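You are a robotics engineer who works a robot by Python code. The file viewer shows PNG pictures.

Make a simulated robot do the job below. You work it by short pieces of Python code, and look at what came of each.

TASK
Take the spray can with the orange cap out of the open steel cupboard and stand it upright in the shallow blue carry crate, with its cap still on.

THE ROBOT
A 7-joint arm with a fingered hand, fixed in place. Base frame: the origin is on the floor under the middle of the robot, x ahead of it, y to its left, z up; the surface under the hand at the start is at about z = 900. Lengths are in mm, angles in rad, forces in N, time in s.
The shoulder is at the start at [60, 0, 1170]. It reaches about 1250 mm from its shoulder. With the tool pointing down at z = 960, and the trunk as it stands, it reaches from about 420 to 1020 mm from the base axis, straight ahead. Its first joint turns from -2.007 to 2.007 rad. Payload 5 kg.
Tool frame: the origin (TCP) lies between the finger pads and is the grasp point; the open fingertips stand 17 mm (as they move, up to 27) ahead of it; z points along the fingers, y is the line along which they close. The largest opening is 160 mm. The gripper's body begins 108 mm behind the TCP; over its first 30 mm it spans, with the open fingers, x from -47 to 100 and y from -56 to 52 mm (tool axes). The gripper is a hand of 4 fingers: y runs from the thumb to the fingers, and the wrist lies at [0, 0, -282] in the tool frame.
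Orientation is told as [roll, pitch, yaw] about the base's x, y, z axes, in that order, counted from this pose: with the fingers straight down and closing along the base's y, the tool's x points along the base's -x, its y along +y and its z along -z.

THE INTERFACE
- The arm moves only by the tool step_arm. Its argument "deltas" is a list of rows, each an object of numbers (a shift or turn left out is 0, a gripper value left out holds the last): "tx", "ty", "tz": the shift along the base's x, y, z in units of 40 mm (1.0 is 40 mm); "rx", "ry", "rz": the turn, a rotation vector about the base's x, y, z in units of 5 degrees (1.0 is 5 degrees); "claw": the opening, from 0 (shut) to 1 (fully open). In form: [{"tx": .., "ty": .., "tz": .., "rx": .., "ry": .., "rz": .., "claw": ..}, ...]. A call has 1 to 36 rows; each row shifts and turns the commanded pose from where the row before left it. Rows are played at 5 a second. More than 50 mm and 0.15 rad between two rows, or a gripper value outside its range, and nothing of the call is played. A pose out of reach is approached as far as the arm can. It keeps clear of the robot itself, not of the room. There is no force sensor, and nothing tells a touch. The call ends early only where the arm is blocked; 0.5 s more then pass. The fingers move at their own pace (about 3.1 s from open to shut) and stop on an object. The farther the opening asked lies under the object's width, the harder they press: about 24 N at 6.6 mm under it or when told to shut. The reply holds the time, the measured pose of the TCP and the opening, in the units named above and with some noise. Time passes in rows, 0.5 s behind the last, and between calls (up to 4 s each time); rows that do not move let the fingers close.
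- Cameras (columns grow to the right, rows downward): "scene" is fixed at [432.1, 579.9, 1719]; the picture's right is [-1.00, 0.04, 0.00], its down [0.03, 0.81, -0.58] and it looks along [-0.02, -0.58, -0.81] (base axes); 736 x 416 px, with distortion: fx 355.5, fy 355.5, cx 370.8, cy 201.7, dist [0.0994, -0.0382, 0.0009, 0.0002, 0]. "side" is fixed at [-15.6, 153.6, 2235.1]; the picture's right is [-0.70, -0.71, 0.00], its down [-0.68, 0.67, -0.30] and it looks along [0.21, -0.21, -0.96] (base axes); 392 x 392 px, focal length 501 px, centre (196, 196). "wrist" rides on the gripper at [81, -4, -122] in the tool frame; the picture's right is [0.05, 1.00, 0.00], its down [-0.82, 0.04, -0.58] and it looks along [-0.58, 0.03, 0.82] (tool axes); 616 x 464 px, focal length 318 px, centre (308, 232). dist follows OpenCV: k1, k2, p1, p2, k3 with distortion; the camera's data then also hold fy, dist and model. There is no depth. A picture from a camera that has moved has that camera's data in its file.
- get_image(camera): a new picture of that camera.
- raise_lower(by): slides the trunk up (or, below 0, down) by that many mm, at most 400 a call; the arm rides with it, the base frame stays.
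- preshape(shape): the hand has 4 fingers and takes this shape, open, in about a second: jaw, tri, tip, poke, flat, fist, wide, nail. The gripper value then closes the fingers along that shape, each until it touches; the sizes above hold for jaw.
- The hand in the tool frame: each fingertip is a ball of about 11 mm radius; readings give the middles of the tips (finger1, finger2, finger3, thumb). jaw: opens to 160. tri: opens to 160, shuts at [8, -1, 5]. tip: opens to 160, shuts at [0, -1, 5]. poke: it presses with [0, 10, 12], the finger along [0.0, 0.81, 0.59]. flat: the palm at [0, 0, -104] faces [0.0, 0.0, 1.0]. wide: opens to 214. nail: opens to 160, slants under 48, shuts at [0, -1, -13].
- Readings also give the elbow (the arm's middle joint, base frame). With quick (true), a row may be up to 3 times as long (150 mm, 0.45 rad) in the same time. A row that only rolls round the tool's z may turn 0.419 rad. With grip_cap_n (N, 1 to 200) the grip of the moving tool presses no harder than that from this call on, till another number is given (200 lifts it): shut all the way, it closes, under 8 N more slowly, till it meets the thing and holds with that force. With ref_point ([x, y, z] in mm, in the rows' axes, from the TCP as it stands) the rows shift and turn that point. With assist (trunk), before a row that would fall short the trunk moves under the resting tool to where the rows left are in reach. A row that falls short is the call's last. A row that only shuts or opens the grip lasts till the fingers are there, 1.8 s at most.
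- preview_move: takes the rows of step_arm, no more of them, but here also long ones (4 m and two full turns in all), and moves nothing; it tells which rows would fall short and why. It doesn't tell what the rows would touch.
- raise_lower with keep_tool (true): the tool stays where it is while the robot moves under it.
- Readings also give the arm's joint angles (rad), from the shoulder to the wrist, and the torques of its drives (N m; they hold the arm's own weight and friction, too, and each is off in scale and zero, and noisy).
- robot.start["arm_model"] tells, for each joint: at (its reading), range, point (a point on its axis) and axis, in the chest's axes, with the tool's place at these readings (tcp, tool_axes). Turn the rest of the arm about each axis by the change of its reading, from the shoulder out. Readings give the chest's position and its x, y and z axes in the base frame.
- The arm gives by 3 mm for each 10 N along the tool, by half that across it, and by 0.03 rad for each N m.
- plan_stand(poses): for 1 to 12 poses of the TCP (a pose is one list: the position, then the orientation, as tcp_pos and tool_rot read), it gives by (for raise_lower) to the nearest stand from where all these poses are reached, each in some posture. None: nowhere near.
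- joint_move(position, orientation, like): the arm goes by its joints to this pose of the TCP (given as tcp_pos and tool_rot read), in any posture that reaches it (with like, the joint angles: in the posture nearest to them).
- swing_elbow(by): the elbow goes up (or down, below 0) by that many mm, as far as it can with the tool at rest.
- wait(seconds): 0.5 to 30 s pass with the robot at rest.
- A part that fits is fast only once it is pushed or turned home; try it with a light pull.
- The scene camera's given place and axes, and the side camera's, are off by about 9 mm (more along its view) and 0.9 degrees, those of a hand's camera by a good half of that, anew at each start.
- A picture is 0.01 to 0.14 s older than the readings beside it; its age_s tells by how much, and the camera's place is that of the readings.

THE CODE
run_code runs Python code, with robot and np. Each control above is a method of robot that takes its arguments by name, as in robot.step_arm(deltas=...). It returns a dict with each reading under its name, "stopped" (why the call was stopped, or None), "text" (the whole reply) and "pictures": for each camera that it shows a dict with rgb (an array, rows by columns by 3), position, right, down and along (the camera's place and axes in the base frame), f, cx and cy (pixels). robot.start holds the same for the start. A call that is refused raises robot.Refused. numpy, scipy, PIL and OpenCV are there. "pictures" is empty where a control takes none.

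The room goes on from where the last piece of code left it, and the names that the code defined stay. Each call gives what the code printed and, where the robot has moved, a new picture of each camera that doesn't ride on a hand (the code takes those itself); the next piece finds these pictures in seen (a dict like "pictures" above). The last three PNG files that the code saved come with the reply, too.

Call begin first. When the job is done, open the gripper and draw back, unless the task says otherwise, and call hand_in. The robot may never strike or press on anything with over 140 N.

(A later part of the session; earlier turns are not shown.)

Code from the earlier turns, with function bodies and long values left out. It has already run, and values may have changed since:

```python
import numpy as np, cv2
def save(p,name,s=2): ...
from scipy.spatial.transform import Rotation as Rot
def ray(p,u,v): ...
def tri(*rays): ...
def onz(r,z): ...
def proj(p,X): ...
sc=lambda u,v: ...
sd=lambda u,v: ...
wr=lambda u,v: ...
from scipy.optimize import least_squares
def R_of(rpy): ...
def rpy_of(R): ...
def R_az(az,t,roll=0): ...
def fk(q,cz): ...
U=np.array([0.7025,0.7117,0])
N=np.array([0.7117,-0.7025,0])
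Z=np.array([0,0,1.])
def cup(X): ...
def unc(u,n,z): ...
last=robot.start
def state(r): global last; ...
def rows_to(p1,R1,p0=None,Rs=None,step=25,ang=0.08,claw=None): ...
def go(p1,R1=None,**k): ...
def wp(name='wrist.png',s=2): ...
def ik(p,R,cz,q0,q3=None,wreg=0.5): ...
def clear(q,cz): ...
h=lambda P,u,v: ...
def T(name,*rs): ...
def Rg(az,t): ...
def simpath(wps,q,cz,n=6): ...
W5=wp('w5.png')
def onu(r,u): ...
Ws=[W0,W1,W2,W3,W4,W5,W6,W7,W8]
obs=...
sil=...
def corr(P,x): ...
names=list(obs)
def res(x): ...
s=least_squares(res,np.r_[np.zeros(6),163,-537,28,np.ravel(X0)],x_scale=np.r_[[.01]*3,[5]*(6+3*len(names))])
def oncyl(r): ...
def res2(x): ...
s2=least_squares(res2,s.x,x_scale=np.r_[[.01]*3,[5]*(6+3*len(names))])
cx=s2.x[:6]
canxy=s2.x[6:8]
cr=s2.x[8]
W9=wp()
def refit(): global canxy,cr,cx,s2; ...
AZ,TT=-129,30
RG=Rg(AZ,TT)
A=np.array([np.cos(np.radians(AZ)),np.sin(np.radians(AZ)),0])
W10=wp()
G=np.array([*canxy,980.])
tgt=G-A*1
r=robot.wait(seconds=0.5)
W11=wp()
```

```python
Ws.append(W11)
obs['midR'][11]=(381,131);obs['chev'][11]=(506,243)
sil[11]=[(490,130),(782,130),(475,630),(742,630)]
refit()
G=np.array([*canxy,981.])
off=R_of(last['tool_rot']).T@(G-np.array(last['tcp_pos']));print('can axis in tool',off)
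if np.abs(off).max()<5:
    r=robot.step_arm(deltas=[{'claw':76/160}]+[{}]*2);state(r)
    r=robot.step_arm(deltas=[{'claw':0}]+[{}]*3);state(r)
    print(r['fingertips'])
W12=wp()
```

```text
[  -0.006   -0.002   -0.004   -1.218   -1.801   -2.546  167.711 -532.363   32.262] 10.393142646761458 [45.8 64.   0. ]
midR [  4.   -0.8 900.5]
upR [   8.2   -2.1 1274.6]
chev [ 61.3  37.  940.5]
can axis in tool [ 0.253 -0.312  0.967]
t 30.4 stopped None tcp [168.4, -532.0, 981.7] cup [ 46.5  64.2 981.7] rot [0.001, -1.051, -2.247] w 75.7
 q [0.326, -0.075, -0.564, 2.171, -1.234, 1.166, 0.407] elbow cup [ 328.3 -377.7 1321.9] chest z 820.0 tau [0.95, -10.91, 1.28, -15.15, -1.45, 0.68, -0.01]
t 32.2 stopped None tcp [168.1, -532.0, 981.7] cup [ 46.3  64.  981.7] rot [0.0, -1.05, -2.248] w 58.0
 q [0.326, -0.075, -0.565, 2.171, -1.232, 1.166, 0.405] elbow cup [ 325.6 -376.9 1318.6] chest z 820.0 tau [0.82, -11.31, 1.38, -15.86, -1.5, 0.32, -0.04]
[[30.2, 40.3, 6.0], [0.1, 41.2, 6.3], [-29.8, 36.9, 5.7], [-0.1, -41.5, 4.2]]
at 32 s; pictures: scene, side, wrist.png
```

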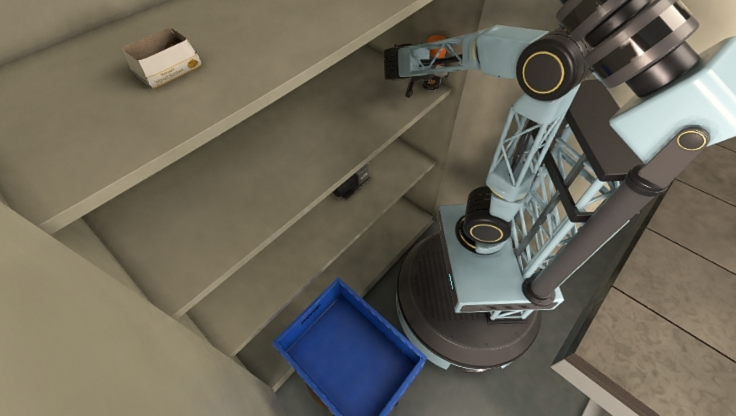

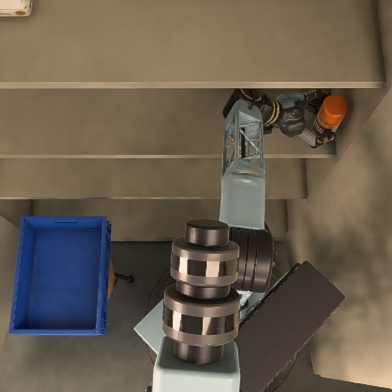

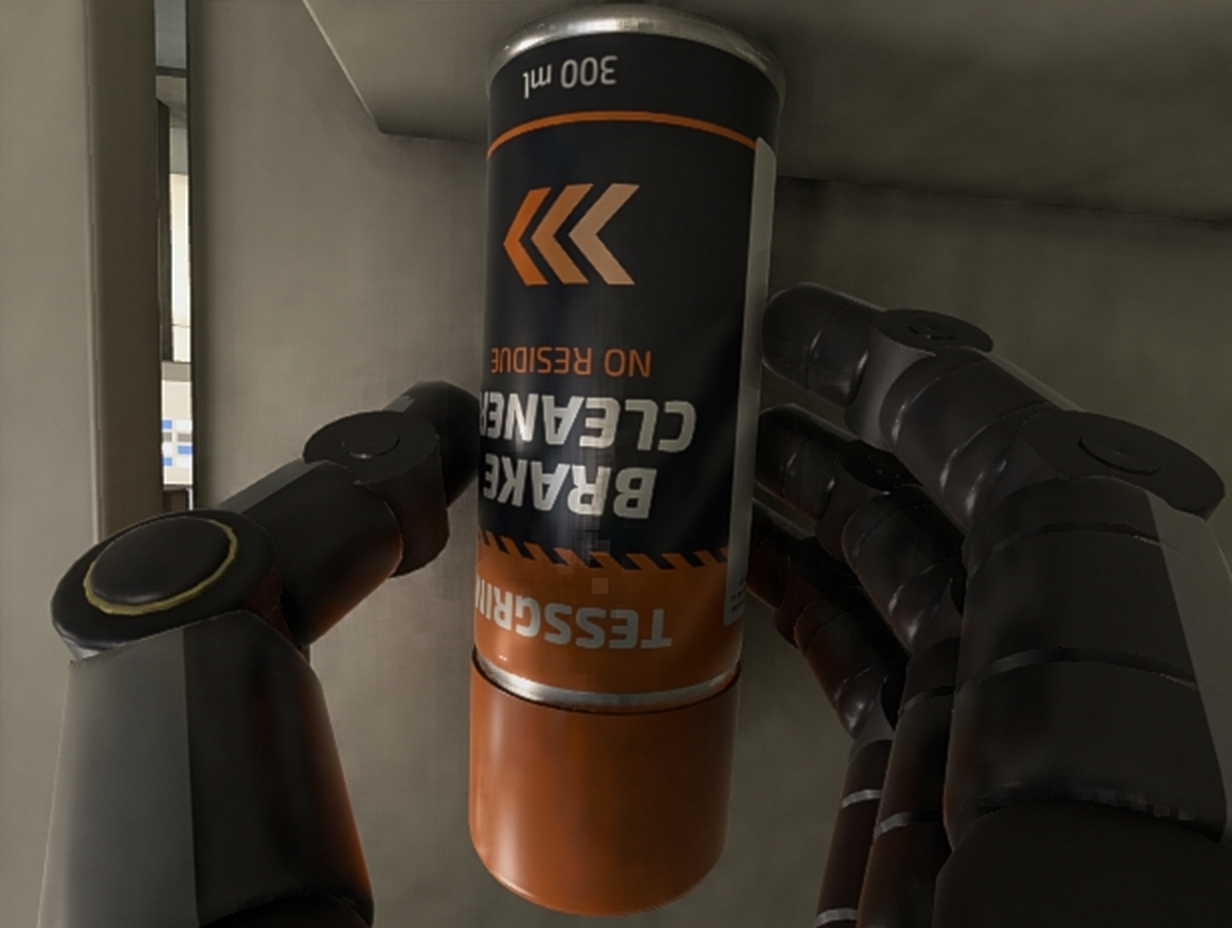

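```python
Pg=np.array(last['tcp_pos']);RGm=R_of(last['tool_rot'])
r=go(Pg+Z*12+U*3,RGm,step=4)
r=go(Pg+Z*14+U*50-N*15,RGm,step=10)
print(r['fingertips'],clear(np.array(r['joint angles']),r['chest position'][2]))
W13=wp()
```

```text
t 33.5 stopped None tcp [170.2, -530.2, 993.8] cup [ 49.1  64.2 993.8] rot [-0.001, -1.051, -2.249] w 58.0
 q [0.321, -0.089, -0.557, 2.154, -1.223, 1.19, 0.382] elbow cup [ 324.9 -383.9 1319.7] chest z 820.0 tau [1.46, -11.02, 1.04, -16.18, -1.91, 0.95, 0.01]
t 34.9 stopped None tcp [193.5, -486.2, 994.5] cup [ 96.8  49.9 994.5] rot [0.001, -1.051, -2.247] w 58.0
 q [0.215, -0.133, -0.538, 2.19, -1.197, 1.302, 0.433] elbow cup [ 313.6 -398.6 1321. ] chest z 820.6 tau [1.75, -9.45, 0.94, -16.48, -2.23, 0.83, -0.03]
[[30.2, 40.3, 6.0], [0.1, 41.2, 6.3], [-29.8, 36.9, 5.7], [-0.1, -41.5, 4.2]] [244, 175, 25, 54]
at 35 s; pictures: scene, side, wrist.png
```

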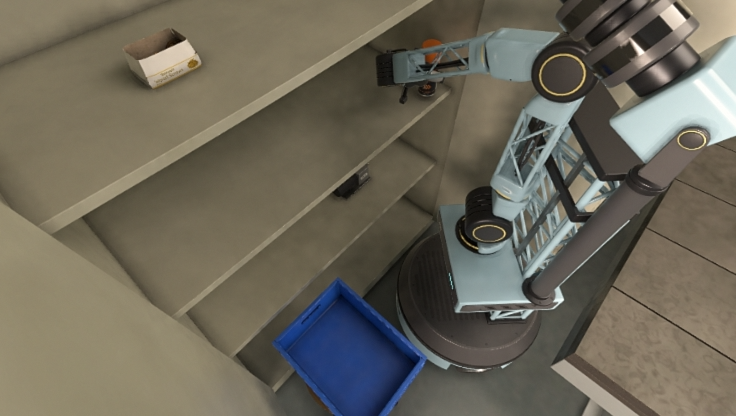

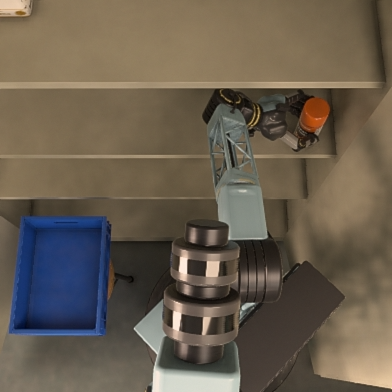

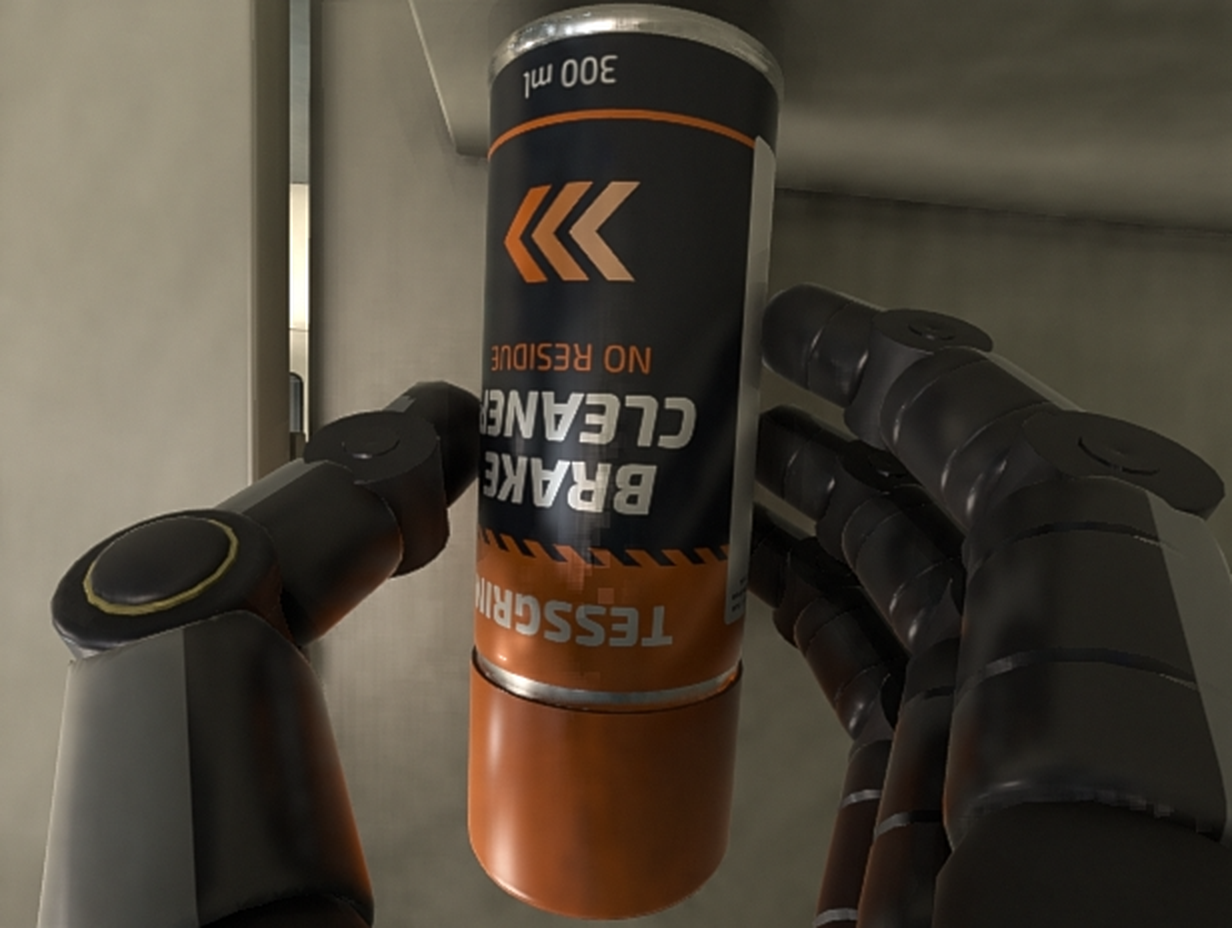

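```python
def Raz(az): return Rot.from_euler('z',az-AZ,degrees=True).as_matrix()@RG
wps=[(unc(300,35,998),Raz(-118)),(unc(560,0,1005),Raz(-98)),(unc(780,-110,1010),Raz(-66)),(unc(875,-220,1000),Raz(-45))]
simpath(wps,np.array(last['joint angles']),820,3)
rows=[];P,R=np.array(last['tcp_pos']),R_of(last['tool_rot'])
for p1,R1 in wps:
    rows+=rows_to(p1,R1,P,R,step=30);P,R=p1,R1
print(len(rows));print(robot.preview_move(deltas=rows)['text'])
simpath([(unc(875,-220,505),Raz(-45))],ik(*wps[-1],820,np.array([-0.9,0.2,0,2,-1,1.5,0.5]))[0],820,4)
```

```text
0.0 [ 0.14 -0.16 -0.44  2.22 -1.15  1.39  0.47] [164.2  44.1 996.2] wr [ 405.2    4.2 1136.4] el [ 308.8 -410.  1319. ] [239, 188, 35, 54]
0.0 [ 0.07 -0.17 -0.35  2.23 -1.1   1.46  0.51] [232.1  39.6 997.1] wr [ 470.   -15.4 1137.6] el [ 309.7 -409.9 1319.1] [240, 195, 43, 53]
0.0 [ 0.   -0.15 -0.26  2.21 -1.04  1.52  0.55] [300.  35. 998.] wr [ 533.8  -34.8 1138.8] el [ 318.1 -402.  1320. ] [248, 197, 51, 54]
--
0.0 [-0.09 -0.12 -0.16  2.19 -0.99  1.57  0.58] [ 386.7   23.3 1000.3] wr [ 610.8  -73.1 1141.1] el [ 329.7 -394.  1320.8] [260, 206, 70, 67]
0.0 [-0.17 -0.07 -0.07  2.13 -0.95  1.61  0.6 ] [ 473.3   11.7 1002.7] wr [ 684.8 -110.2 1143.5] el [ 353.3 -380.  1321.1] [279, 210, 93, 88]
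0.0 [-0.25  0.    0.01  2.05 -0.93  1.64  0.61] [ 560.    0. 1005.] wr [ 755.8 -145.5 1145.8] el [ 386.6 -364.3 1319.2] [279, 212, 118, 111]
--
0.0 [-0.34  0.02  0.1   2.03 -0.94  1.63  0.6 ] [ 633.3  -36.7 1006.7] wr [ 798.9 -215.9 1147.5] el [ 396.5 -367.8 1318.6] [279, 240, 178, 141]
0.0 [-0.41  0.05  0.17  1.99 -0.96  1.62  0.57] [ 706.7  -73.3 1008.3] wr [ 836.2 -280.1 1149.1] el [ 413.8 -368.6 1316.6] [279, 262, 236, 169]
0.0 [-0.48  0.09  0.23  1.93 -1.    1.58  0.54] [ 780. -110. 1010.] wr [ 869.  -337.2 1150.8] el [ 436.6 -368.7 1313.1] [279, 274, 280, 201]
--
0.0 [-0.53  0.1   0.28  1.93 -1.02  1.56  0.53] [ 811.7 -146.7 1006.7] wr [ 872.3 -383.  1147.5] el [ 440.  -374.1 1312.7] [279, 280, 301, 229]
0.0 [-0.57  0.11  0.32  1.93 -1.04  1.53  0.52] [ 843.4 -183.3 1003.3] wr [ 874.7 -425.3 1144.1] el [ 445.7 -378.6 1311.7] [279, 284, 319, 259]
0.0 [-0.61  0.13  0.36  1.92 -1.07  1.5   0.5 ] [ 875. -220. 1000.] wr [ 876.6 -464.  1140.8] el [ 453.6 -382.7 1310.1] [279, 288, 335, 290]
--
30
every row is in reach
fingertips at the last pose, as now bent (base frame): [[569.0, 294.0, 973.0], [581.0, 284.0, 999.0], [589.0, 271.0, 1025.0], [521.0, 228.0, 1000.0]]
0.0 [-0.92  0.24  0.02  2.06 -1.08  1.33  0.72] [ 875.  -220.   876.2] wr [ 876.6 -464.  1017. ] el [ 510.  -408.7 1294.1] [279, 314, 355, 251]
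0.0 [-0.93  0.43  0.01  2.14 -1.15  1.22  0.96] [ 875.  -220.   752.5] wr [ 876.6 -464.   893.3] el [ 592.8 -421.3 1256.4] [279, 326, 373, 251]
0.0 [-0.95  0.66 -0.01  2.15 -1.24  1.12  1.19] [ 875.  -220.   628.7] wr [ 876.6 -464.   769.5] el [ 683.6 -438.  1189.4] [279, 347, 390, 289]
0.0 [-0.96  0.91 -0.03  2.08 -1.32  1.06  1.39] [ 875. -220.  505.] wr [ 876.6 -464.   645.7] el [ 762.6 -455.6 1094.2] [279, 385, 391, 256]
--
at 35 s; pictures: scene, side
```

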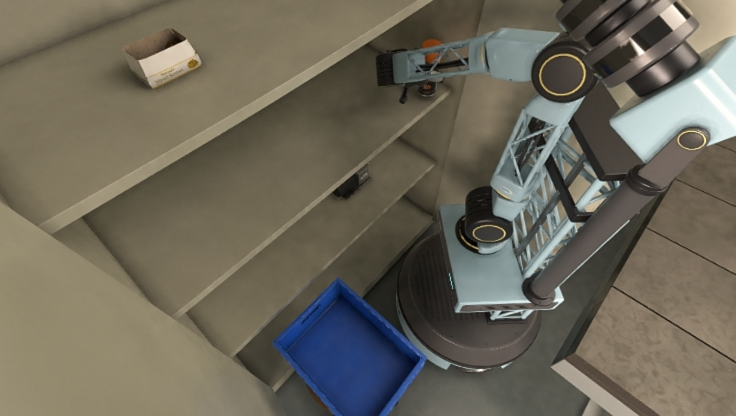

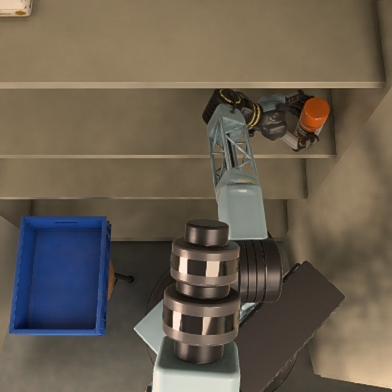

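```python
def path(wps,step=20,ang=0.06):
    rows=[];P,R=np.array(last['tcp_pos']),R_of(last['tool_rot'])
    for p1,R1 in wps:
        rows+=rows_to(p1,R1,P,R,step=step,ang=ang);P,R=p1,R1
    # soft start and stop
    half=lambda r,f:{k:v*f for k,v in r.items()}
    rows=[half(rows[0],1/3),half(rows[0],2/3)]+rows[1:-1]+[half(rows[-1],2/3),half(rows[-1],1/3)]
    assert len(rows)<=36,len(rows)
    r=robot.step_arm(deltas=rows);state(r);print(r['fingertips']);return r
r=path(wps[:2])
W14=wp()
```

```text
t 40.6 stopped None tcp [483.7, -120.7, 1006.0] cup [ 560.8   -0.3 1006. ] rot [-0.012, -1.049, -1.705] w 57.4
 q [-0.215, 0.005, 0.044, 2.042, -0.925, 1.648, 0.604] elbow cup [ 386.8 -363.2 1319.3] chest z 820.6 tau [1.62, -18.6, -0.11, -15.08, -2.01, 1.32, 0.0]
[[30.2, 40.3, 6.0], [0.1, 41.2, 6.3], [-30.7, 36.3, 5.9], [-0.1, -41.5, 4.2]]
at 41 s; pictures: scene, side, wrist.png
```

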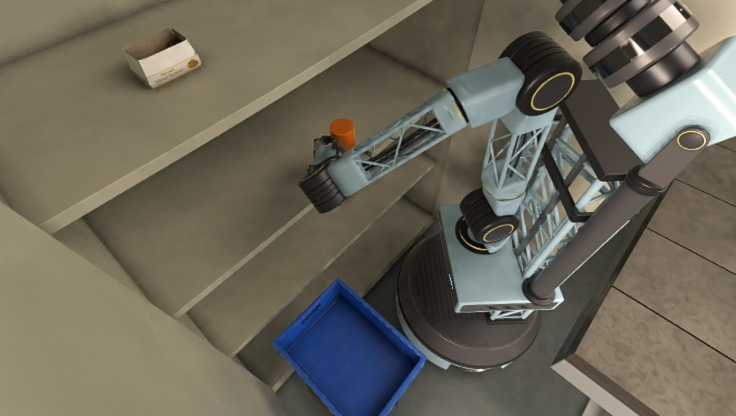

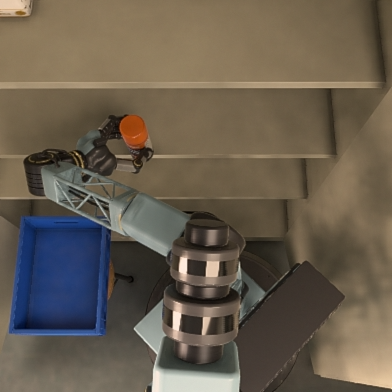

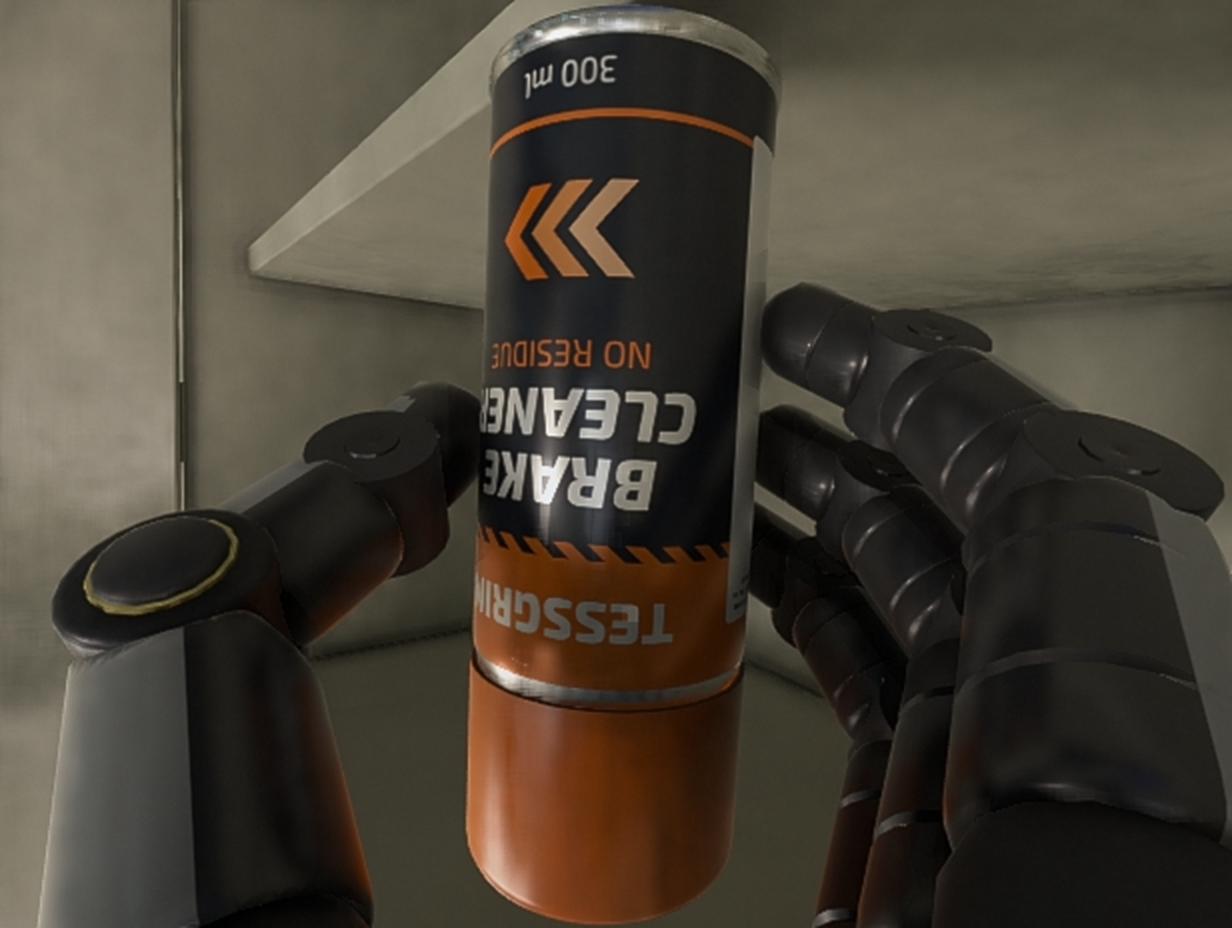

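```python
r=path([(unc(760,-110,1005),Raz(-68)),(unc(875,-215,930),Raz(-45)),(unc(875,-215,660),Raz(-45))],step=28,ang=0.07)
W15=wp()
```

```text
t 46.6 stopped None tcp [553.1, 254.9, 661.7] cup [ 876.8 -214.8  661.7] rot [0.006, -1.04, -0.789] w 57.2
 q [-0.469, 0.665, 0.548, 2.154, -1.389, 1.426, 1.216] elbow cup [ 679.3 -301.8 1191.1] chest z 820.1 tau [1.35, -33.39, 4.62, -7.63, -0.84, 2.17, 0.01]
[[30.2, 39.5, 5.8], [0.1, 41.2, 6.3], [-30.1, 34.6, 5.6], [-0.1, -41.5, 4.2]]
at 47 s; pictures: scene, side, wrist.png
```

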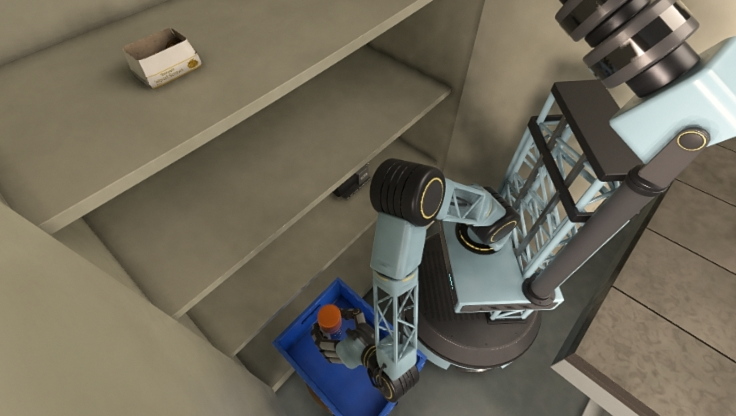

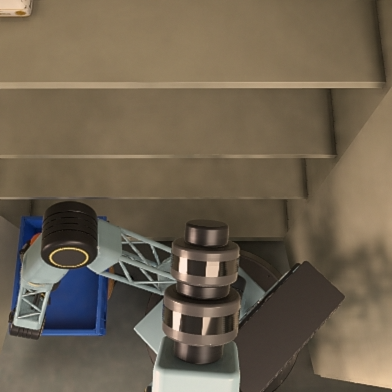

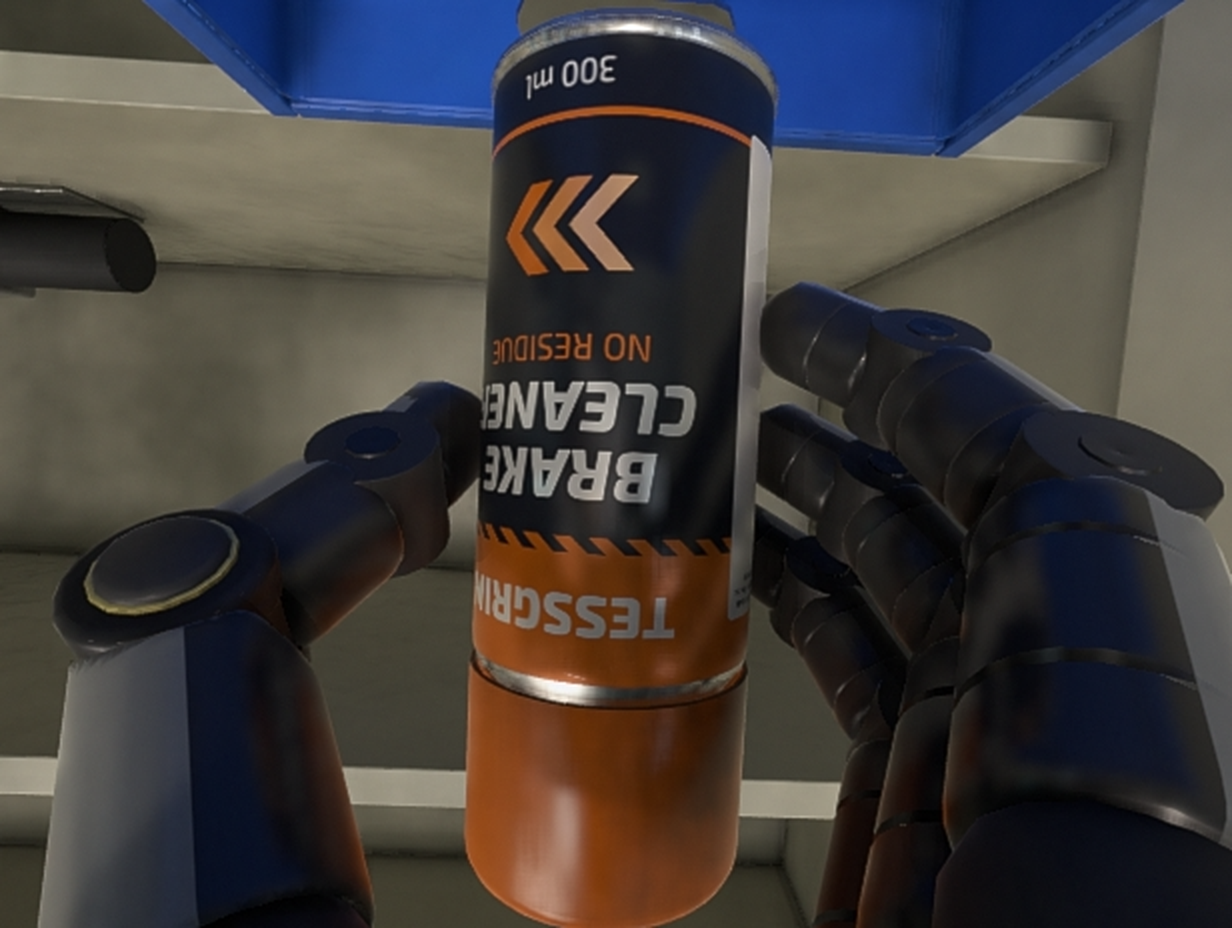

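```python
C11=corr(W11,cx)
g=lambda P:cv2.createCLAHE(2.0,(8,8)).apply(cv2.cvtColor(P['rgb'].astype(np.uint8),cv2.COLOR_RGB2GRAY))
mask=np.zeros((464,616),np.uint8);mask[22:330,250:372]=255
g11=g(W11)
f0=cv2.goodFeaturesToTrack(g11,200,0.04,4,mask=mask)
X3=np.array([oncyl(ray(C11,*p[0]+0.5)) for p in f0])
base0=np.array([*canxy,oncyl(h(C11,640,3))[2]]);print('base0',base0,len(f0))
X3=X3-base0
def canpose(P,show=False):
    f1,st,err=cv2.calcOpticalFlowPyrLK(g11,g(P),f0,None,winSize=(15,15),maxLevel=2)
    ok=(st[:,0]==1)&np.isfinite(X3).all(1)
    C=corr(P,cx);B=np.stack([C['right'],C['down'],C['along']],1);B0=np.stack([C11['right'],C11['down'],C11['along']],1)
    R_=B@B0.T;t_=C['position']+R_@(base0-C11['position'])
    def f(x): return (proj(C,X3[ok]@(Rot.from_rotvec(x[:3]).as_matrix()@R_).T+t_+x[3:])-(f1[ok,0]+0.5)).ravel()
    s=least_squares(f,np.zeros(6),loss='cauchy',f_scale=0.5,x_scale=[.01]*3+[1]*3)
    ax=Rot.from_rotvec(s.x[:3]).as_matrix()@R_@Z;b=t_+s.x[3:]
    print('can base',cup(b),'axis(u,n,z)',np.array([ax@U,ax@N,ax[2]]),'tilt',np.degrees(np.arccos(ax[2])).round(1),'med res',np.median(np.abs(s.fun)).round(2),'inhand shift',s.x[3:].round(1))
    return b,ax
for P in (W12,W13,W14,W15): b,ax=canpose(P)
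Ws+= [W12,W13,W14,W15]
for n,ob in {'rimA':{15:(272,113)},'rimB':{15:(955,157)}}.items():
    o={**obs[n],**ob};T(n,*[h(corr(Ws[i],cx),*q) for i,q in o.items()])
for n in ('floorA','floorB'):T(n,*[h(corr(Ws[i],cx),*q) for i,q in obs[n].items()])
T('floorC',*[h(corr(Ws[i],cx),*q) for i,q in {0:(1088,22),1:(975,115),2:(1060,143),3:(1197,183)}.items()])
print('rimD',cup(onz(h(corr(W5,cx),86,221),537)),'floorD',cup(onz(h(corr(W5,cx),210,158),424)))
```

```text
base0 [ 167.711 -532.363  901.978] 200
can base [ 45.6  63.3 902.1] axis(u,n,z) [0.004 0.002 1.   ] tilt 0.4 med res 0.06 inhand shift [-0.3  0.3  0.2]
can base [ 95.2  48.9 916.5] axis(u,n,z) [0.022 0.001 1.   ] tilt 1.2 med res 0.1 inhand shift [-1.  -0.7  0.1]
can base [558.1   1.6 926.9] axis(u,n,z) [ 0.038 -0.019  0.999] tilt 2.5 med res 0.17 inhand shift [-0.7 -2.6  0. ]
can base [ 875.5 -208.7  580.8] axis(u,n,z) [ 0.002 -0.071  0.997] tilt 4.1 med res 0.18 inhand shift [ 3.7 -4.2 -0. ]
rimA [544.5  49.7 533.8] [724.7 -76.7 533.8] [4.5, 2.3, 1.1, 2.1, 0.5, 0.8, 0.7]
rimB [755.7 259.8 535.3] [1022.6  -74.   535.3] [1.8, 2.3, 0.8, 0.8, 1.0, 1.0]
floorA [545.   75.1 430.4] [743.2 -94.2 430.4] [0.9, 0.9]
floorB [732.3 260.2 419.9] [1006.5  -91.   419.9] [2.1, 1.2, 1.9, 1.7, 2.1]
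floorC [477.  527.5 407.8] [1017.4 -460.4  407.8] [2.9, 1.7, 1.4, 0.3]
rimD [ 729.3 -473.6  537. ] floorD [ 744.4 -454.7  424. ]
at 47 s; pictures: none, as the robot has not moved
```

```python
def level(b,ax,bt,extra=0):
    P,R=np.array(last['tcp_pos']),R_of(last['tool_rot'])
    v=np.cross(ax,Z);a=np.arcsin(np.linalg.norm(v));dR=Rot.from_rotvec(v/np.linalg.norm(v)*(a+extra)).as_matrix()
    return bt+dR@(P-b),dR@R
p1,R1=level(b,ax,unc(875,-212,445),np.radians(0.8))
print(cup(p1),rpy_of(R1))
print(robot.preview_move(deltas=rows_to(p1,R1))['text'])
r=path([(p1+Z*70,R1),(p1,R1)],step=15)
W16=wp();b,ax=canpose(W16)
```

```text
[ 876.2 -211.2  526.1] [ 0.008 -0.955 -0.791]
every row is in reach
fingertips at the last pose, as now bent (base frame): [[573.0, 288.0, 497.0], [587.0, 277.0, 522.0], [595.0, 260.0, 546.0], [528.0, 220.0, 523.0]]
t 49.4 stopped None tcp [553.9, 250.4, 524.5] cup [ 874.2 -211.   524.5] rot [0.004, -0.959, -0.788] w 57.0
 q [-0.457, 0.909, 0.513, 2.119, -1.529, 1.36, 1.389] elbow cup [ 750.4 -267.4 1097.9] chest z 820.8 tau [1.67, -36.99, 5.94, -4.62, -0.6, 2.15, 0.12]
[[30.2, 39.5, 5.8], [0.1, 41.2, 6.3], [-30.1, 34.6, 5.6], [-0.1, -41.5, 4.2]]
can base [ 874.6 -210.8  445.2] axis(u,n,z) [0.003 0.002 1.   ] tilt 0.6 med res 0.23 inhand shift [ 4.2 -4.7 -0.5]
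at 49 s; pictures: scene, side, wrist.png
```

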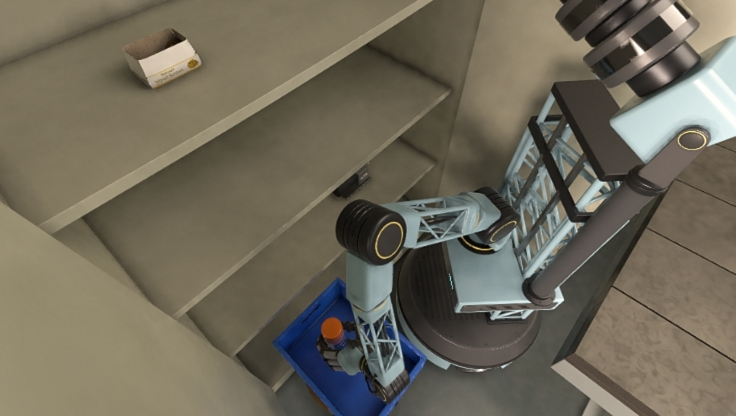

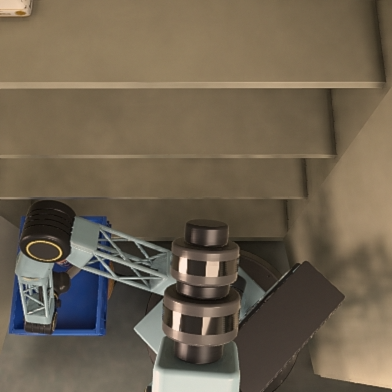

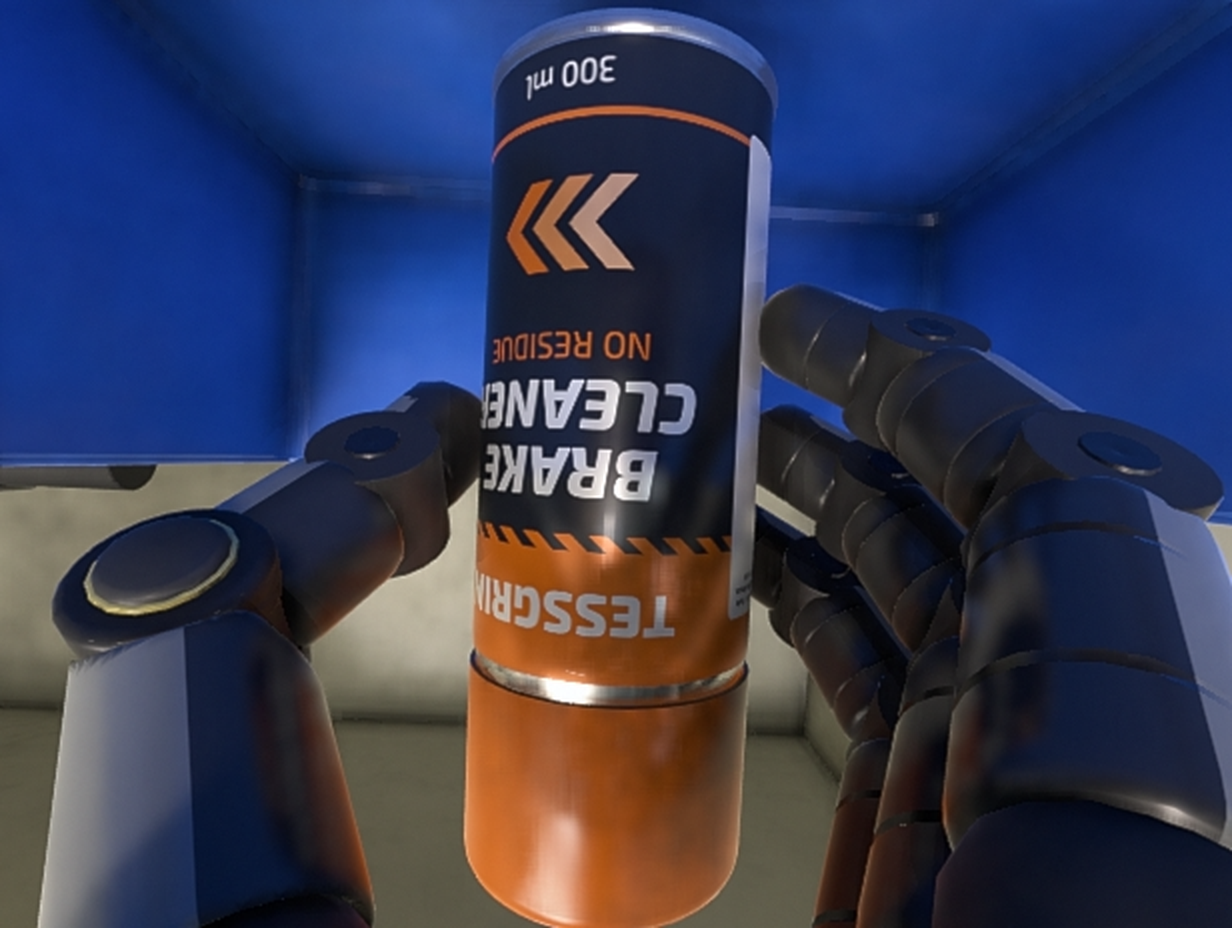

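```python
Ws.append(W16)
fa=T('floorA',*[h(corr(Ws[i],cx),*q) for i,q in {**obs['floorA'],16:(302,178)}.items()])
fb=T('floorB',*[h(corr(Ws[i],cx),*q) for i,q in {**obs['floorB'],16:(935,214)}.items()])
zf=max(fa[2],fb[2]);print(zf)
d=max(0,b[2]-zf-8)
r=robot.step_arm(deltas=[{'tz':-d/40/3}]*3);state(r)
t0=np.array(r['joint torques']);z0=r['tcp_pos'][2];cmd=0
for k in range(8):
    r=robot.step_arm(deltas=[{'tz':-2/40}]);cmd+=2;last=r
    dt=np.array(r['joint torques'])-t0
    print(cmd,r['tcp_pos'],round(z0-r['tcp_pos'][2],1),r['tool_rot'],dt)
    if dt[5]<-1.0: print('touch');break
W17=wp();b,ax=canpose(W17)
```

```text
floorA [545.5  71.6 417.1] [741.  -91.4 417.1] [1.7, 1.5, 0.4]
floorB [733.4 260.7 417.7] [1007.6  -90.5  417.7] [1.8, 1.3, 1.8, 1.8, 2.4, 0.4]
417.7
t 50.4 stopped None tcp [554.0, 251.6, 505.0] cup [ 875.1 -211.8  505. ] rot [0.003, -0.958, -0.788] w 57.0
 q [-0.469, 0.946, 0.496, 2.107, -1.546, 1.354, 1.415] elbow cup [ 762.6 -273.4 1082.5] chest z 820.8 tau [1.57, -38.12, 5.76, -4.34, -0.48, 2.18, 0.06]
2 [553.9, 251.3, 504.5] 0.5 [0.003, -0.958, -0.788] [-0.8   1.01 -0.1  -0.49 -0.02  0.01 -0.13]
4 [552.8, 250.7, 501.8] 3.2 [0.003, -0.958, -0.788] [-1.07  0.04 -0.39 -0.4   0.    0.08 -0.08]
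6 [553.6, 251.4, 499.0] 6.0 [0.003, -0.958, -0.788] [-0.47  0.6  -0.44  0.01  0.    0.12 -0.02]
8 [554.4, 251.2, 498.1] 6.9 [0.003, -0.958, -0.788] [-1.09  0.54 -0.17 -0.55 -0.03  0.11 -0.05]
10 [554.0, 250.9, 495.2] 9.8 [0.003, -0.958, -0.788] [-0.76  0.38 -0.16  0.28  0.08  0.1  -0.04]
12 [553.7, 251.5, 494.0] 11.0 [0.005, -0.959, -0.791] [-0.08  4.32  0.16  0.1  -0.01 -1.53 -0.17]
touch
can base [ 874.5 -211.   416.1] axis(u,n,z) [-0.001 -0.001  1.   ] tilt 0.9 med res 0.2 inhand shift [ 4.4 -4.7 -0.4]
at 54 s; pictures: scene, side, wrist.png
```

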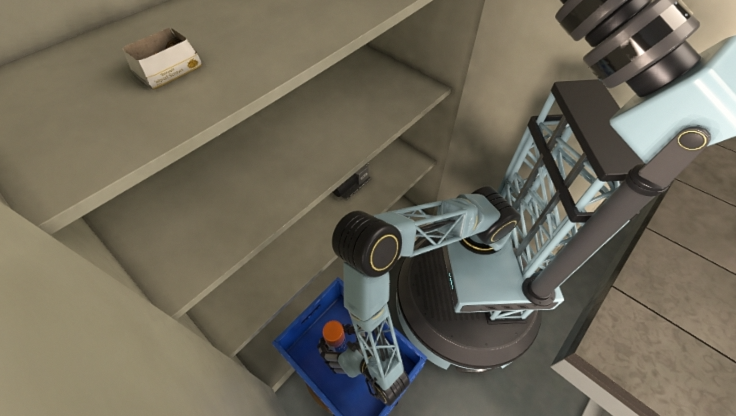

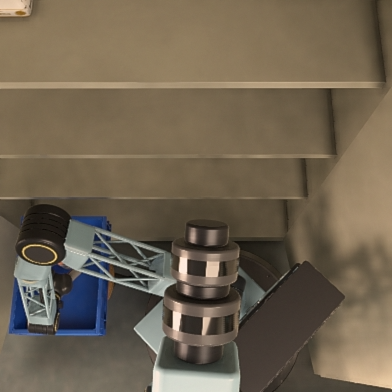

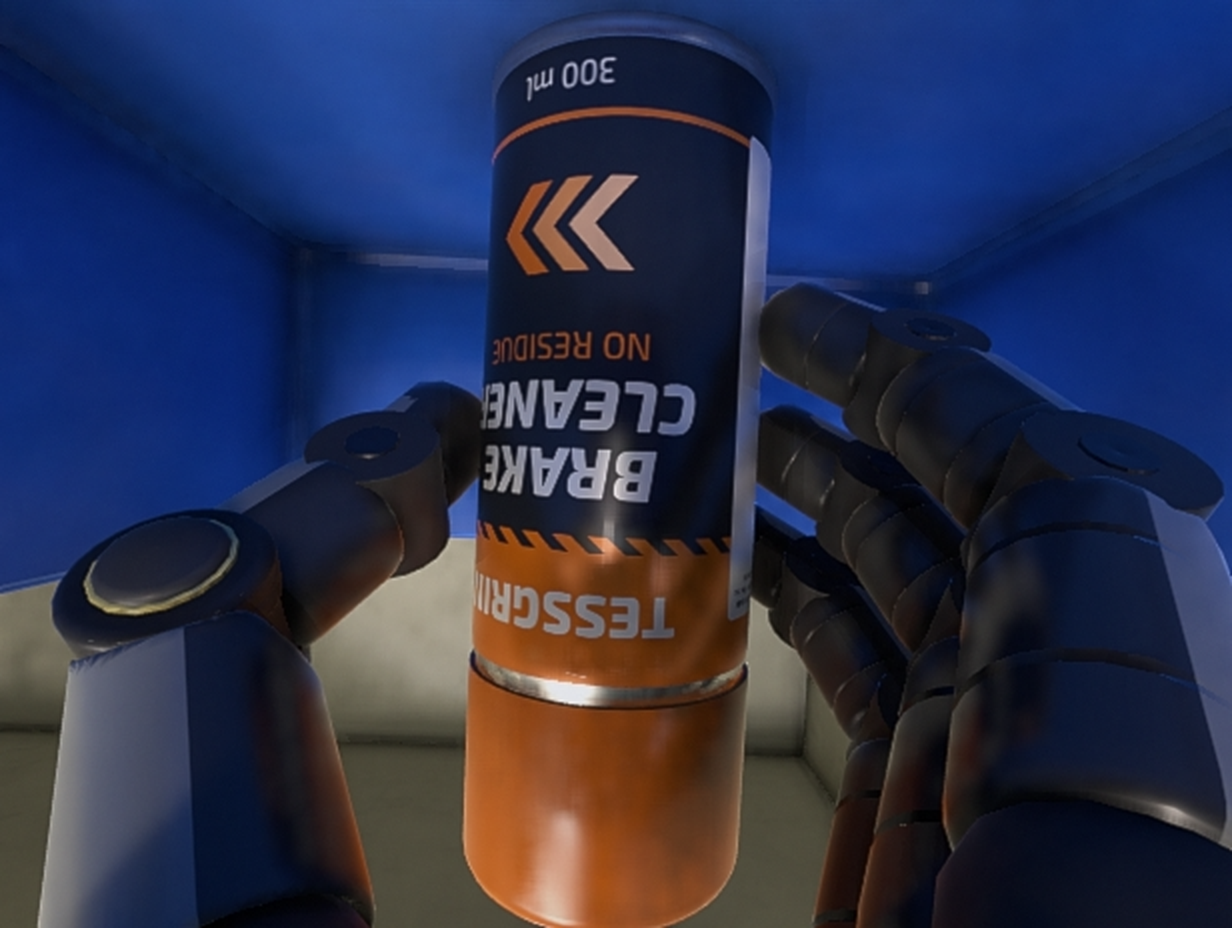

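```python
r=robot.step_arm(deltas=[{'claw':72/160},{},{'claw':115/160},{},{}]);state(r);print(r['fingertips'])
W18=wp();b,ax=canpose(W18)
```

```text
t 56.6 stopped None tcp [554.0, 251.4, 493.5] cup [ 875.  -211.7  493.5] rot [0.003, -0.956, -0.788] w 112.2
 q [-0.478, 0.969, 0.483, 2.096, -1.557, 1.349, 1.428] elbow cup [ 768.  -270.1 1072.7] chest z 820.0 tau [1.23, -35.35, 5.51, -4.18, -0.33, 1.52, -0.08]
[[30.1, 68.3, 7.1], [-0.3, 68.0, 6.4], [-30.0, 67.7, 5.6], [0.1, -70.3, 4.1]]
can base [ 875.3 -210.   415.6] axis(u,n,z) [-0.001  0.001  1.   ] tilt 0.7 med res 0.2 inhand shift [ 4.5 -4.9  1.9]
at 57 s; pictures: scene, side, wrist.png
```

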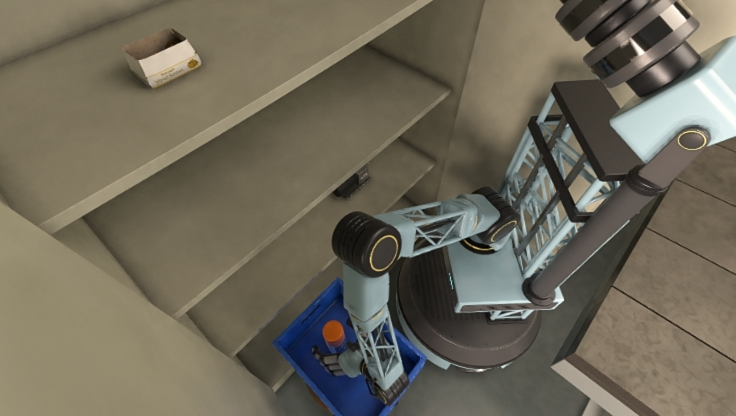

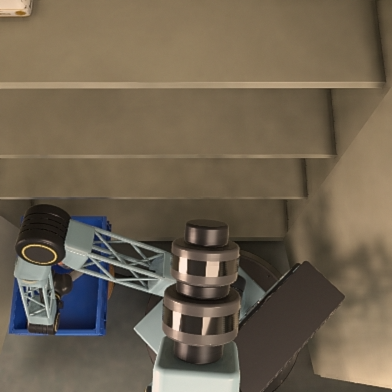

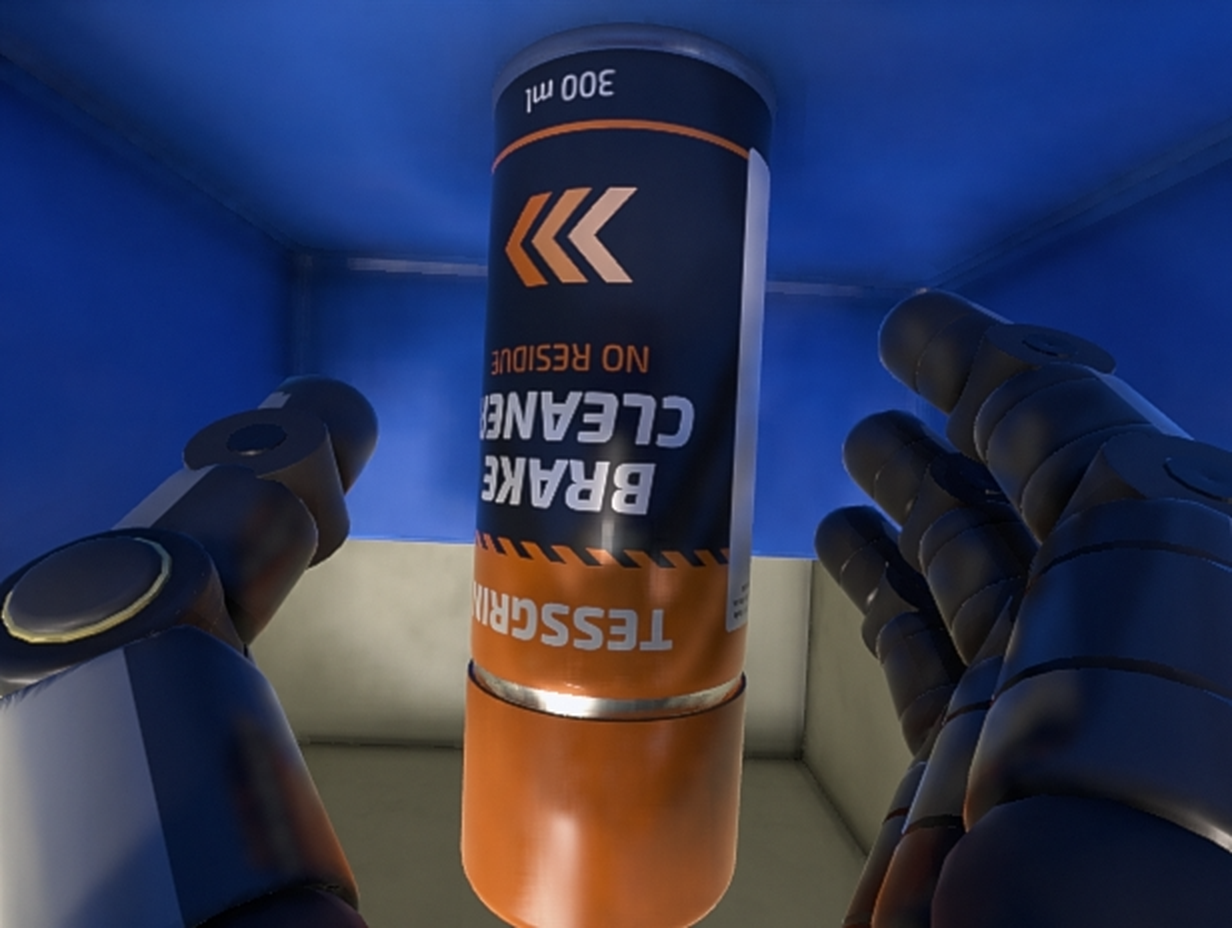

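```python
P,R=np.array(last['tcp_pos']),R_of(last['tool_rot'])
r=path([(P-N*30+Z*50,R),(P-N*45+Z*170,R),(P-N*110+Z*290,Rg(-45,65))],step=20)
r=robot.step_arm(deltas=[{'claw':1.0},{},{}]);state(r)
W19=wp()
r=robot.wait(seconds=2)
print(proj(corr(W19,cx),np.array([b,b+Z*172]))*2)
```

```text
t 61.1 stopped None tcp [477.2, 328.9, 782.6] cup [ 876.2 -320.8  782.6] rot [0.003, -0.439, -0.782] w 112.2
 q [-0.04, 0.351, 1.009, 2.053, -0.799, 1.168, 0.677] elbow cup [ 514.4 -279.9 1281.7] chest z 819.8 tau [1.77, -20.48, 5.48, -12.91, -0.62, 0.5, -0.04]
[[30.1, 68.3, 7.1], [-0.7, 67.7, 6.4], [-30.0, 67.7, 5.6], [0.1, -70.3, 4.1]]
t 62.7 stopped None tcp [477.3, 328.7, 782.2] cup [ 876.1 -320.6  782.2] rot [0.004, -0.44, -0.784] w 159.9
 q [-0.04, 0.353, 1.009, 2.053, -0.801, 1.169, 0.679] elbow cup [ 514.4 -279.9 1281.7] chest z 819.8 tau [1.13, -20.11, 5.14, -12.33, -0.67, 0.39, -0.04]
[[623.899  57.618]
 [617.579 237.743]]
at 65 s; pictures: scene, side, wrist.png
```

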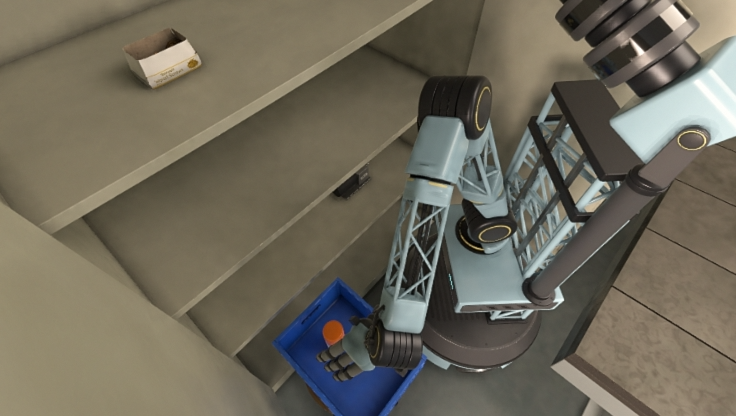

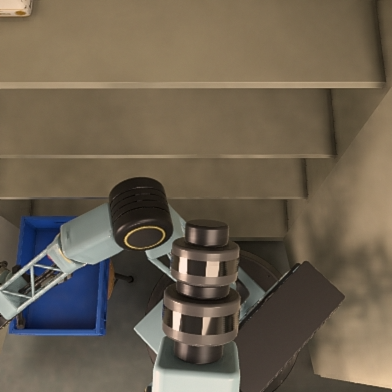

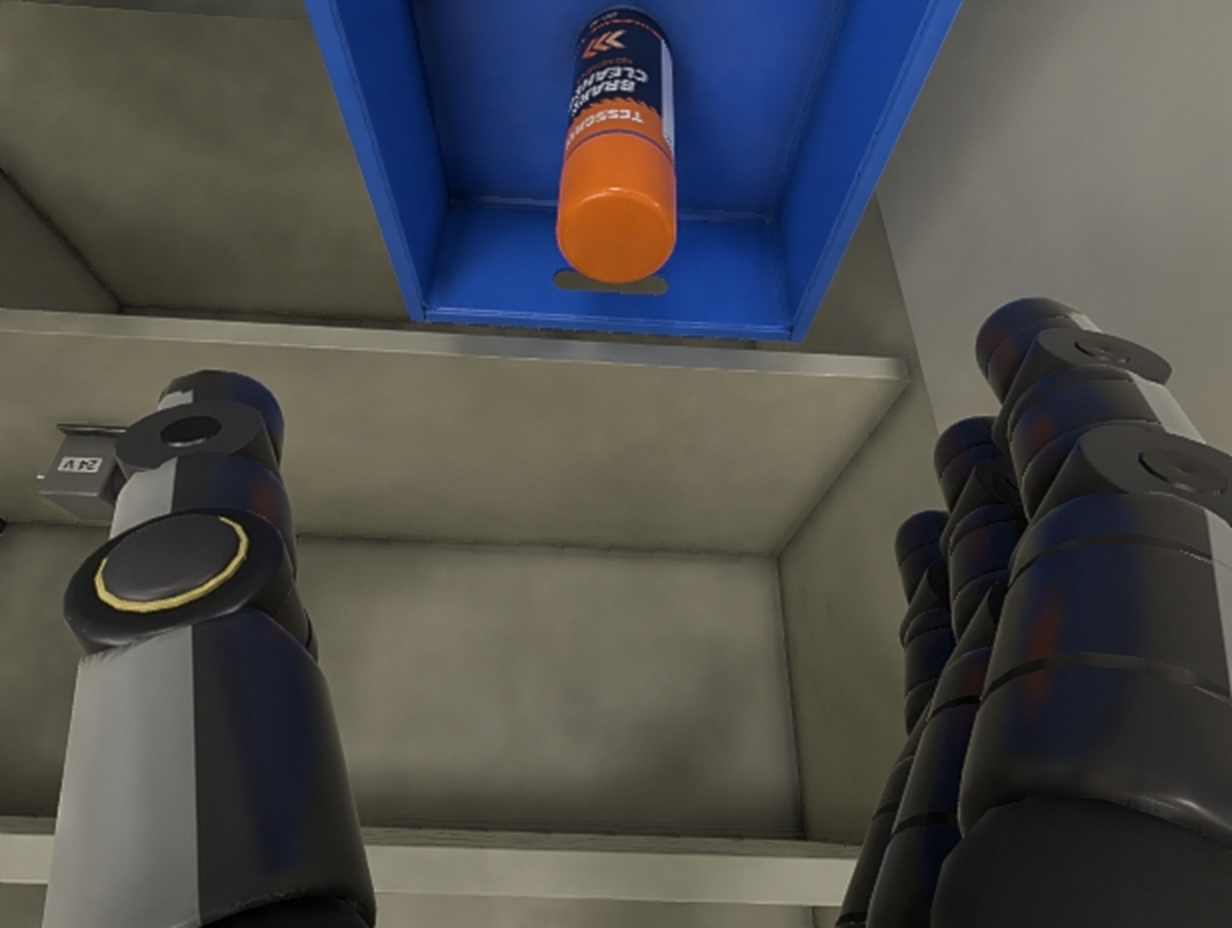

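Request:
hand_in()

```text
Handed in.
```

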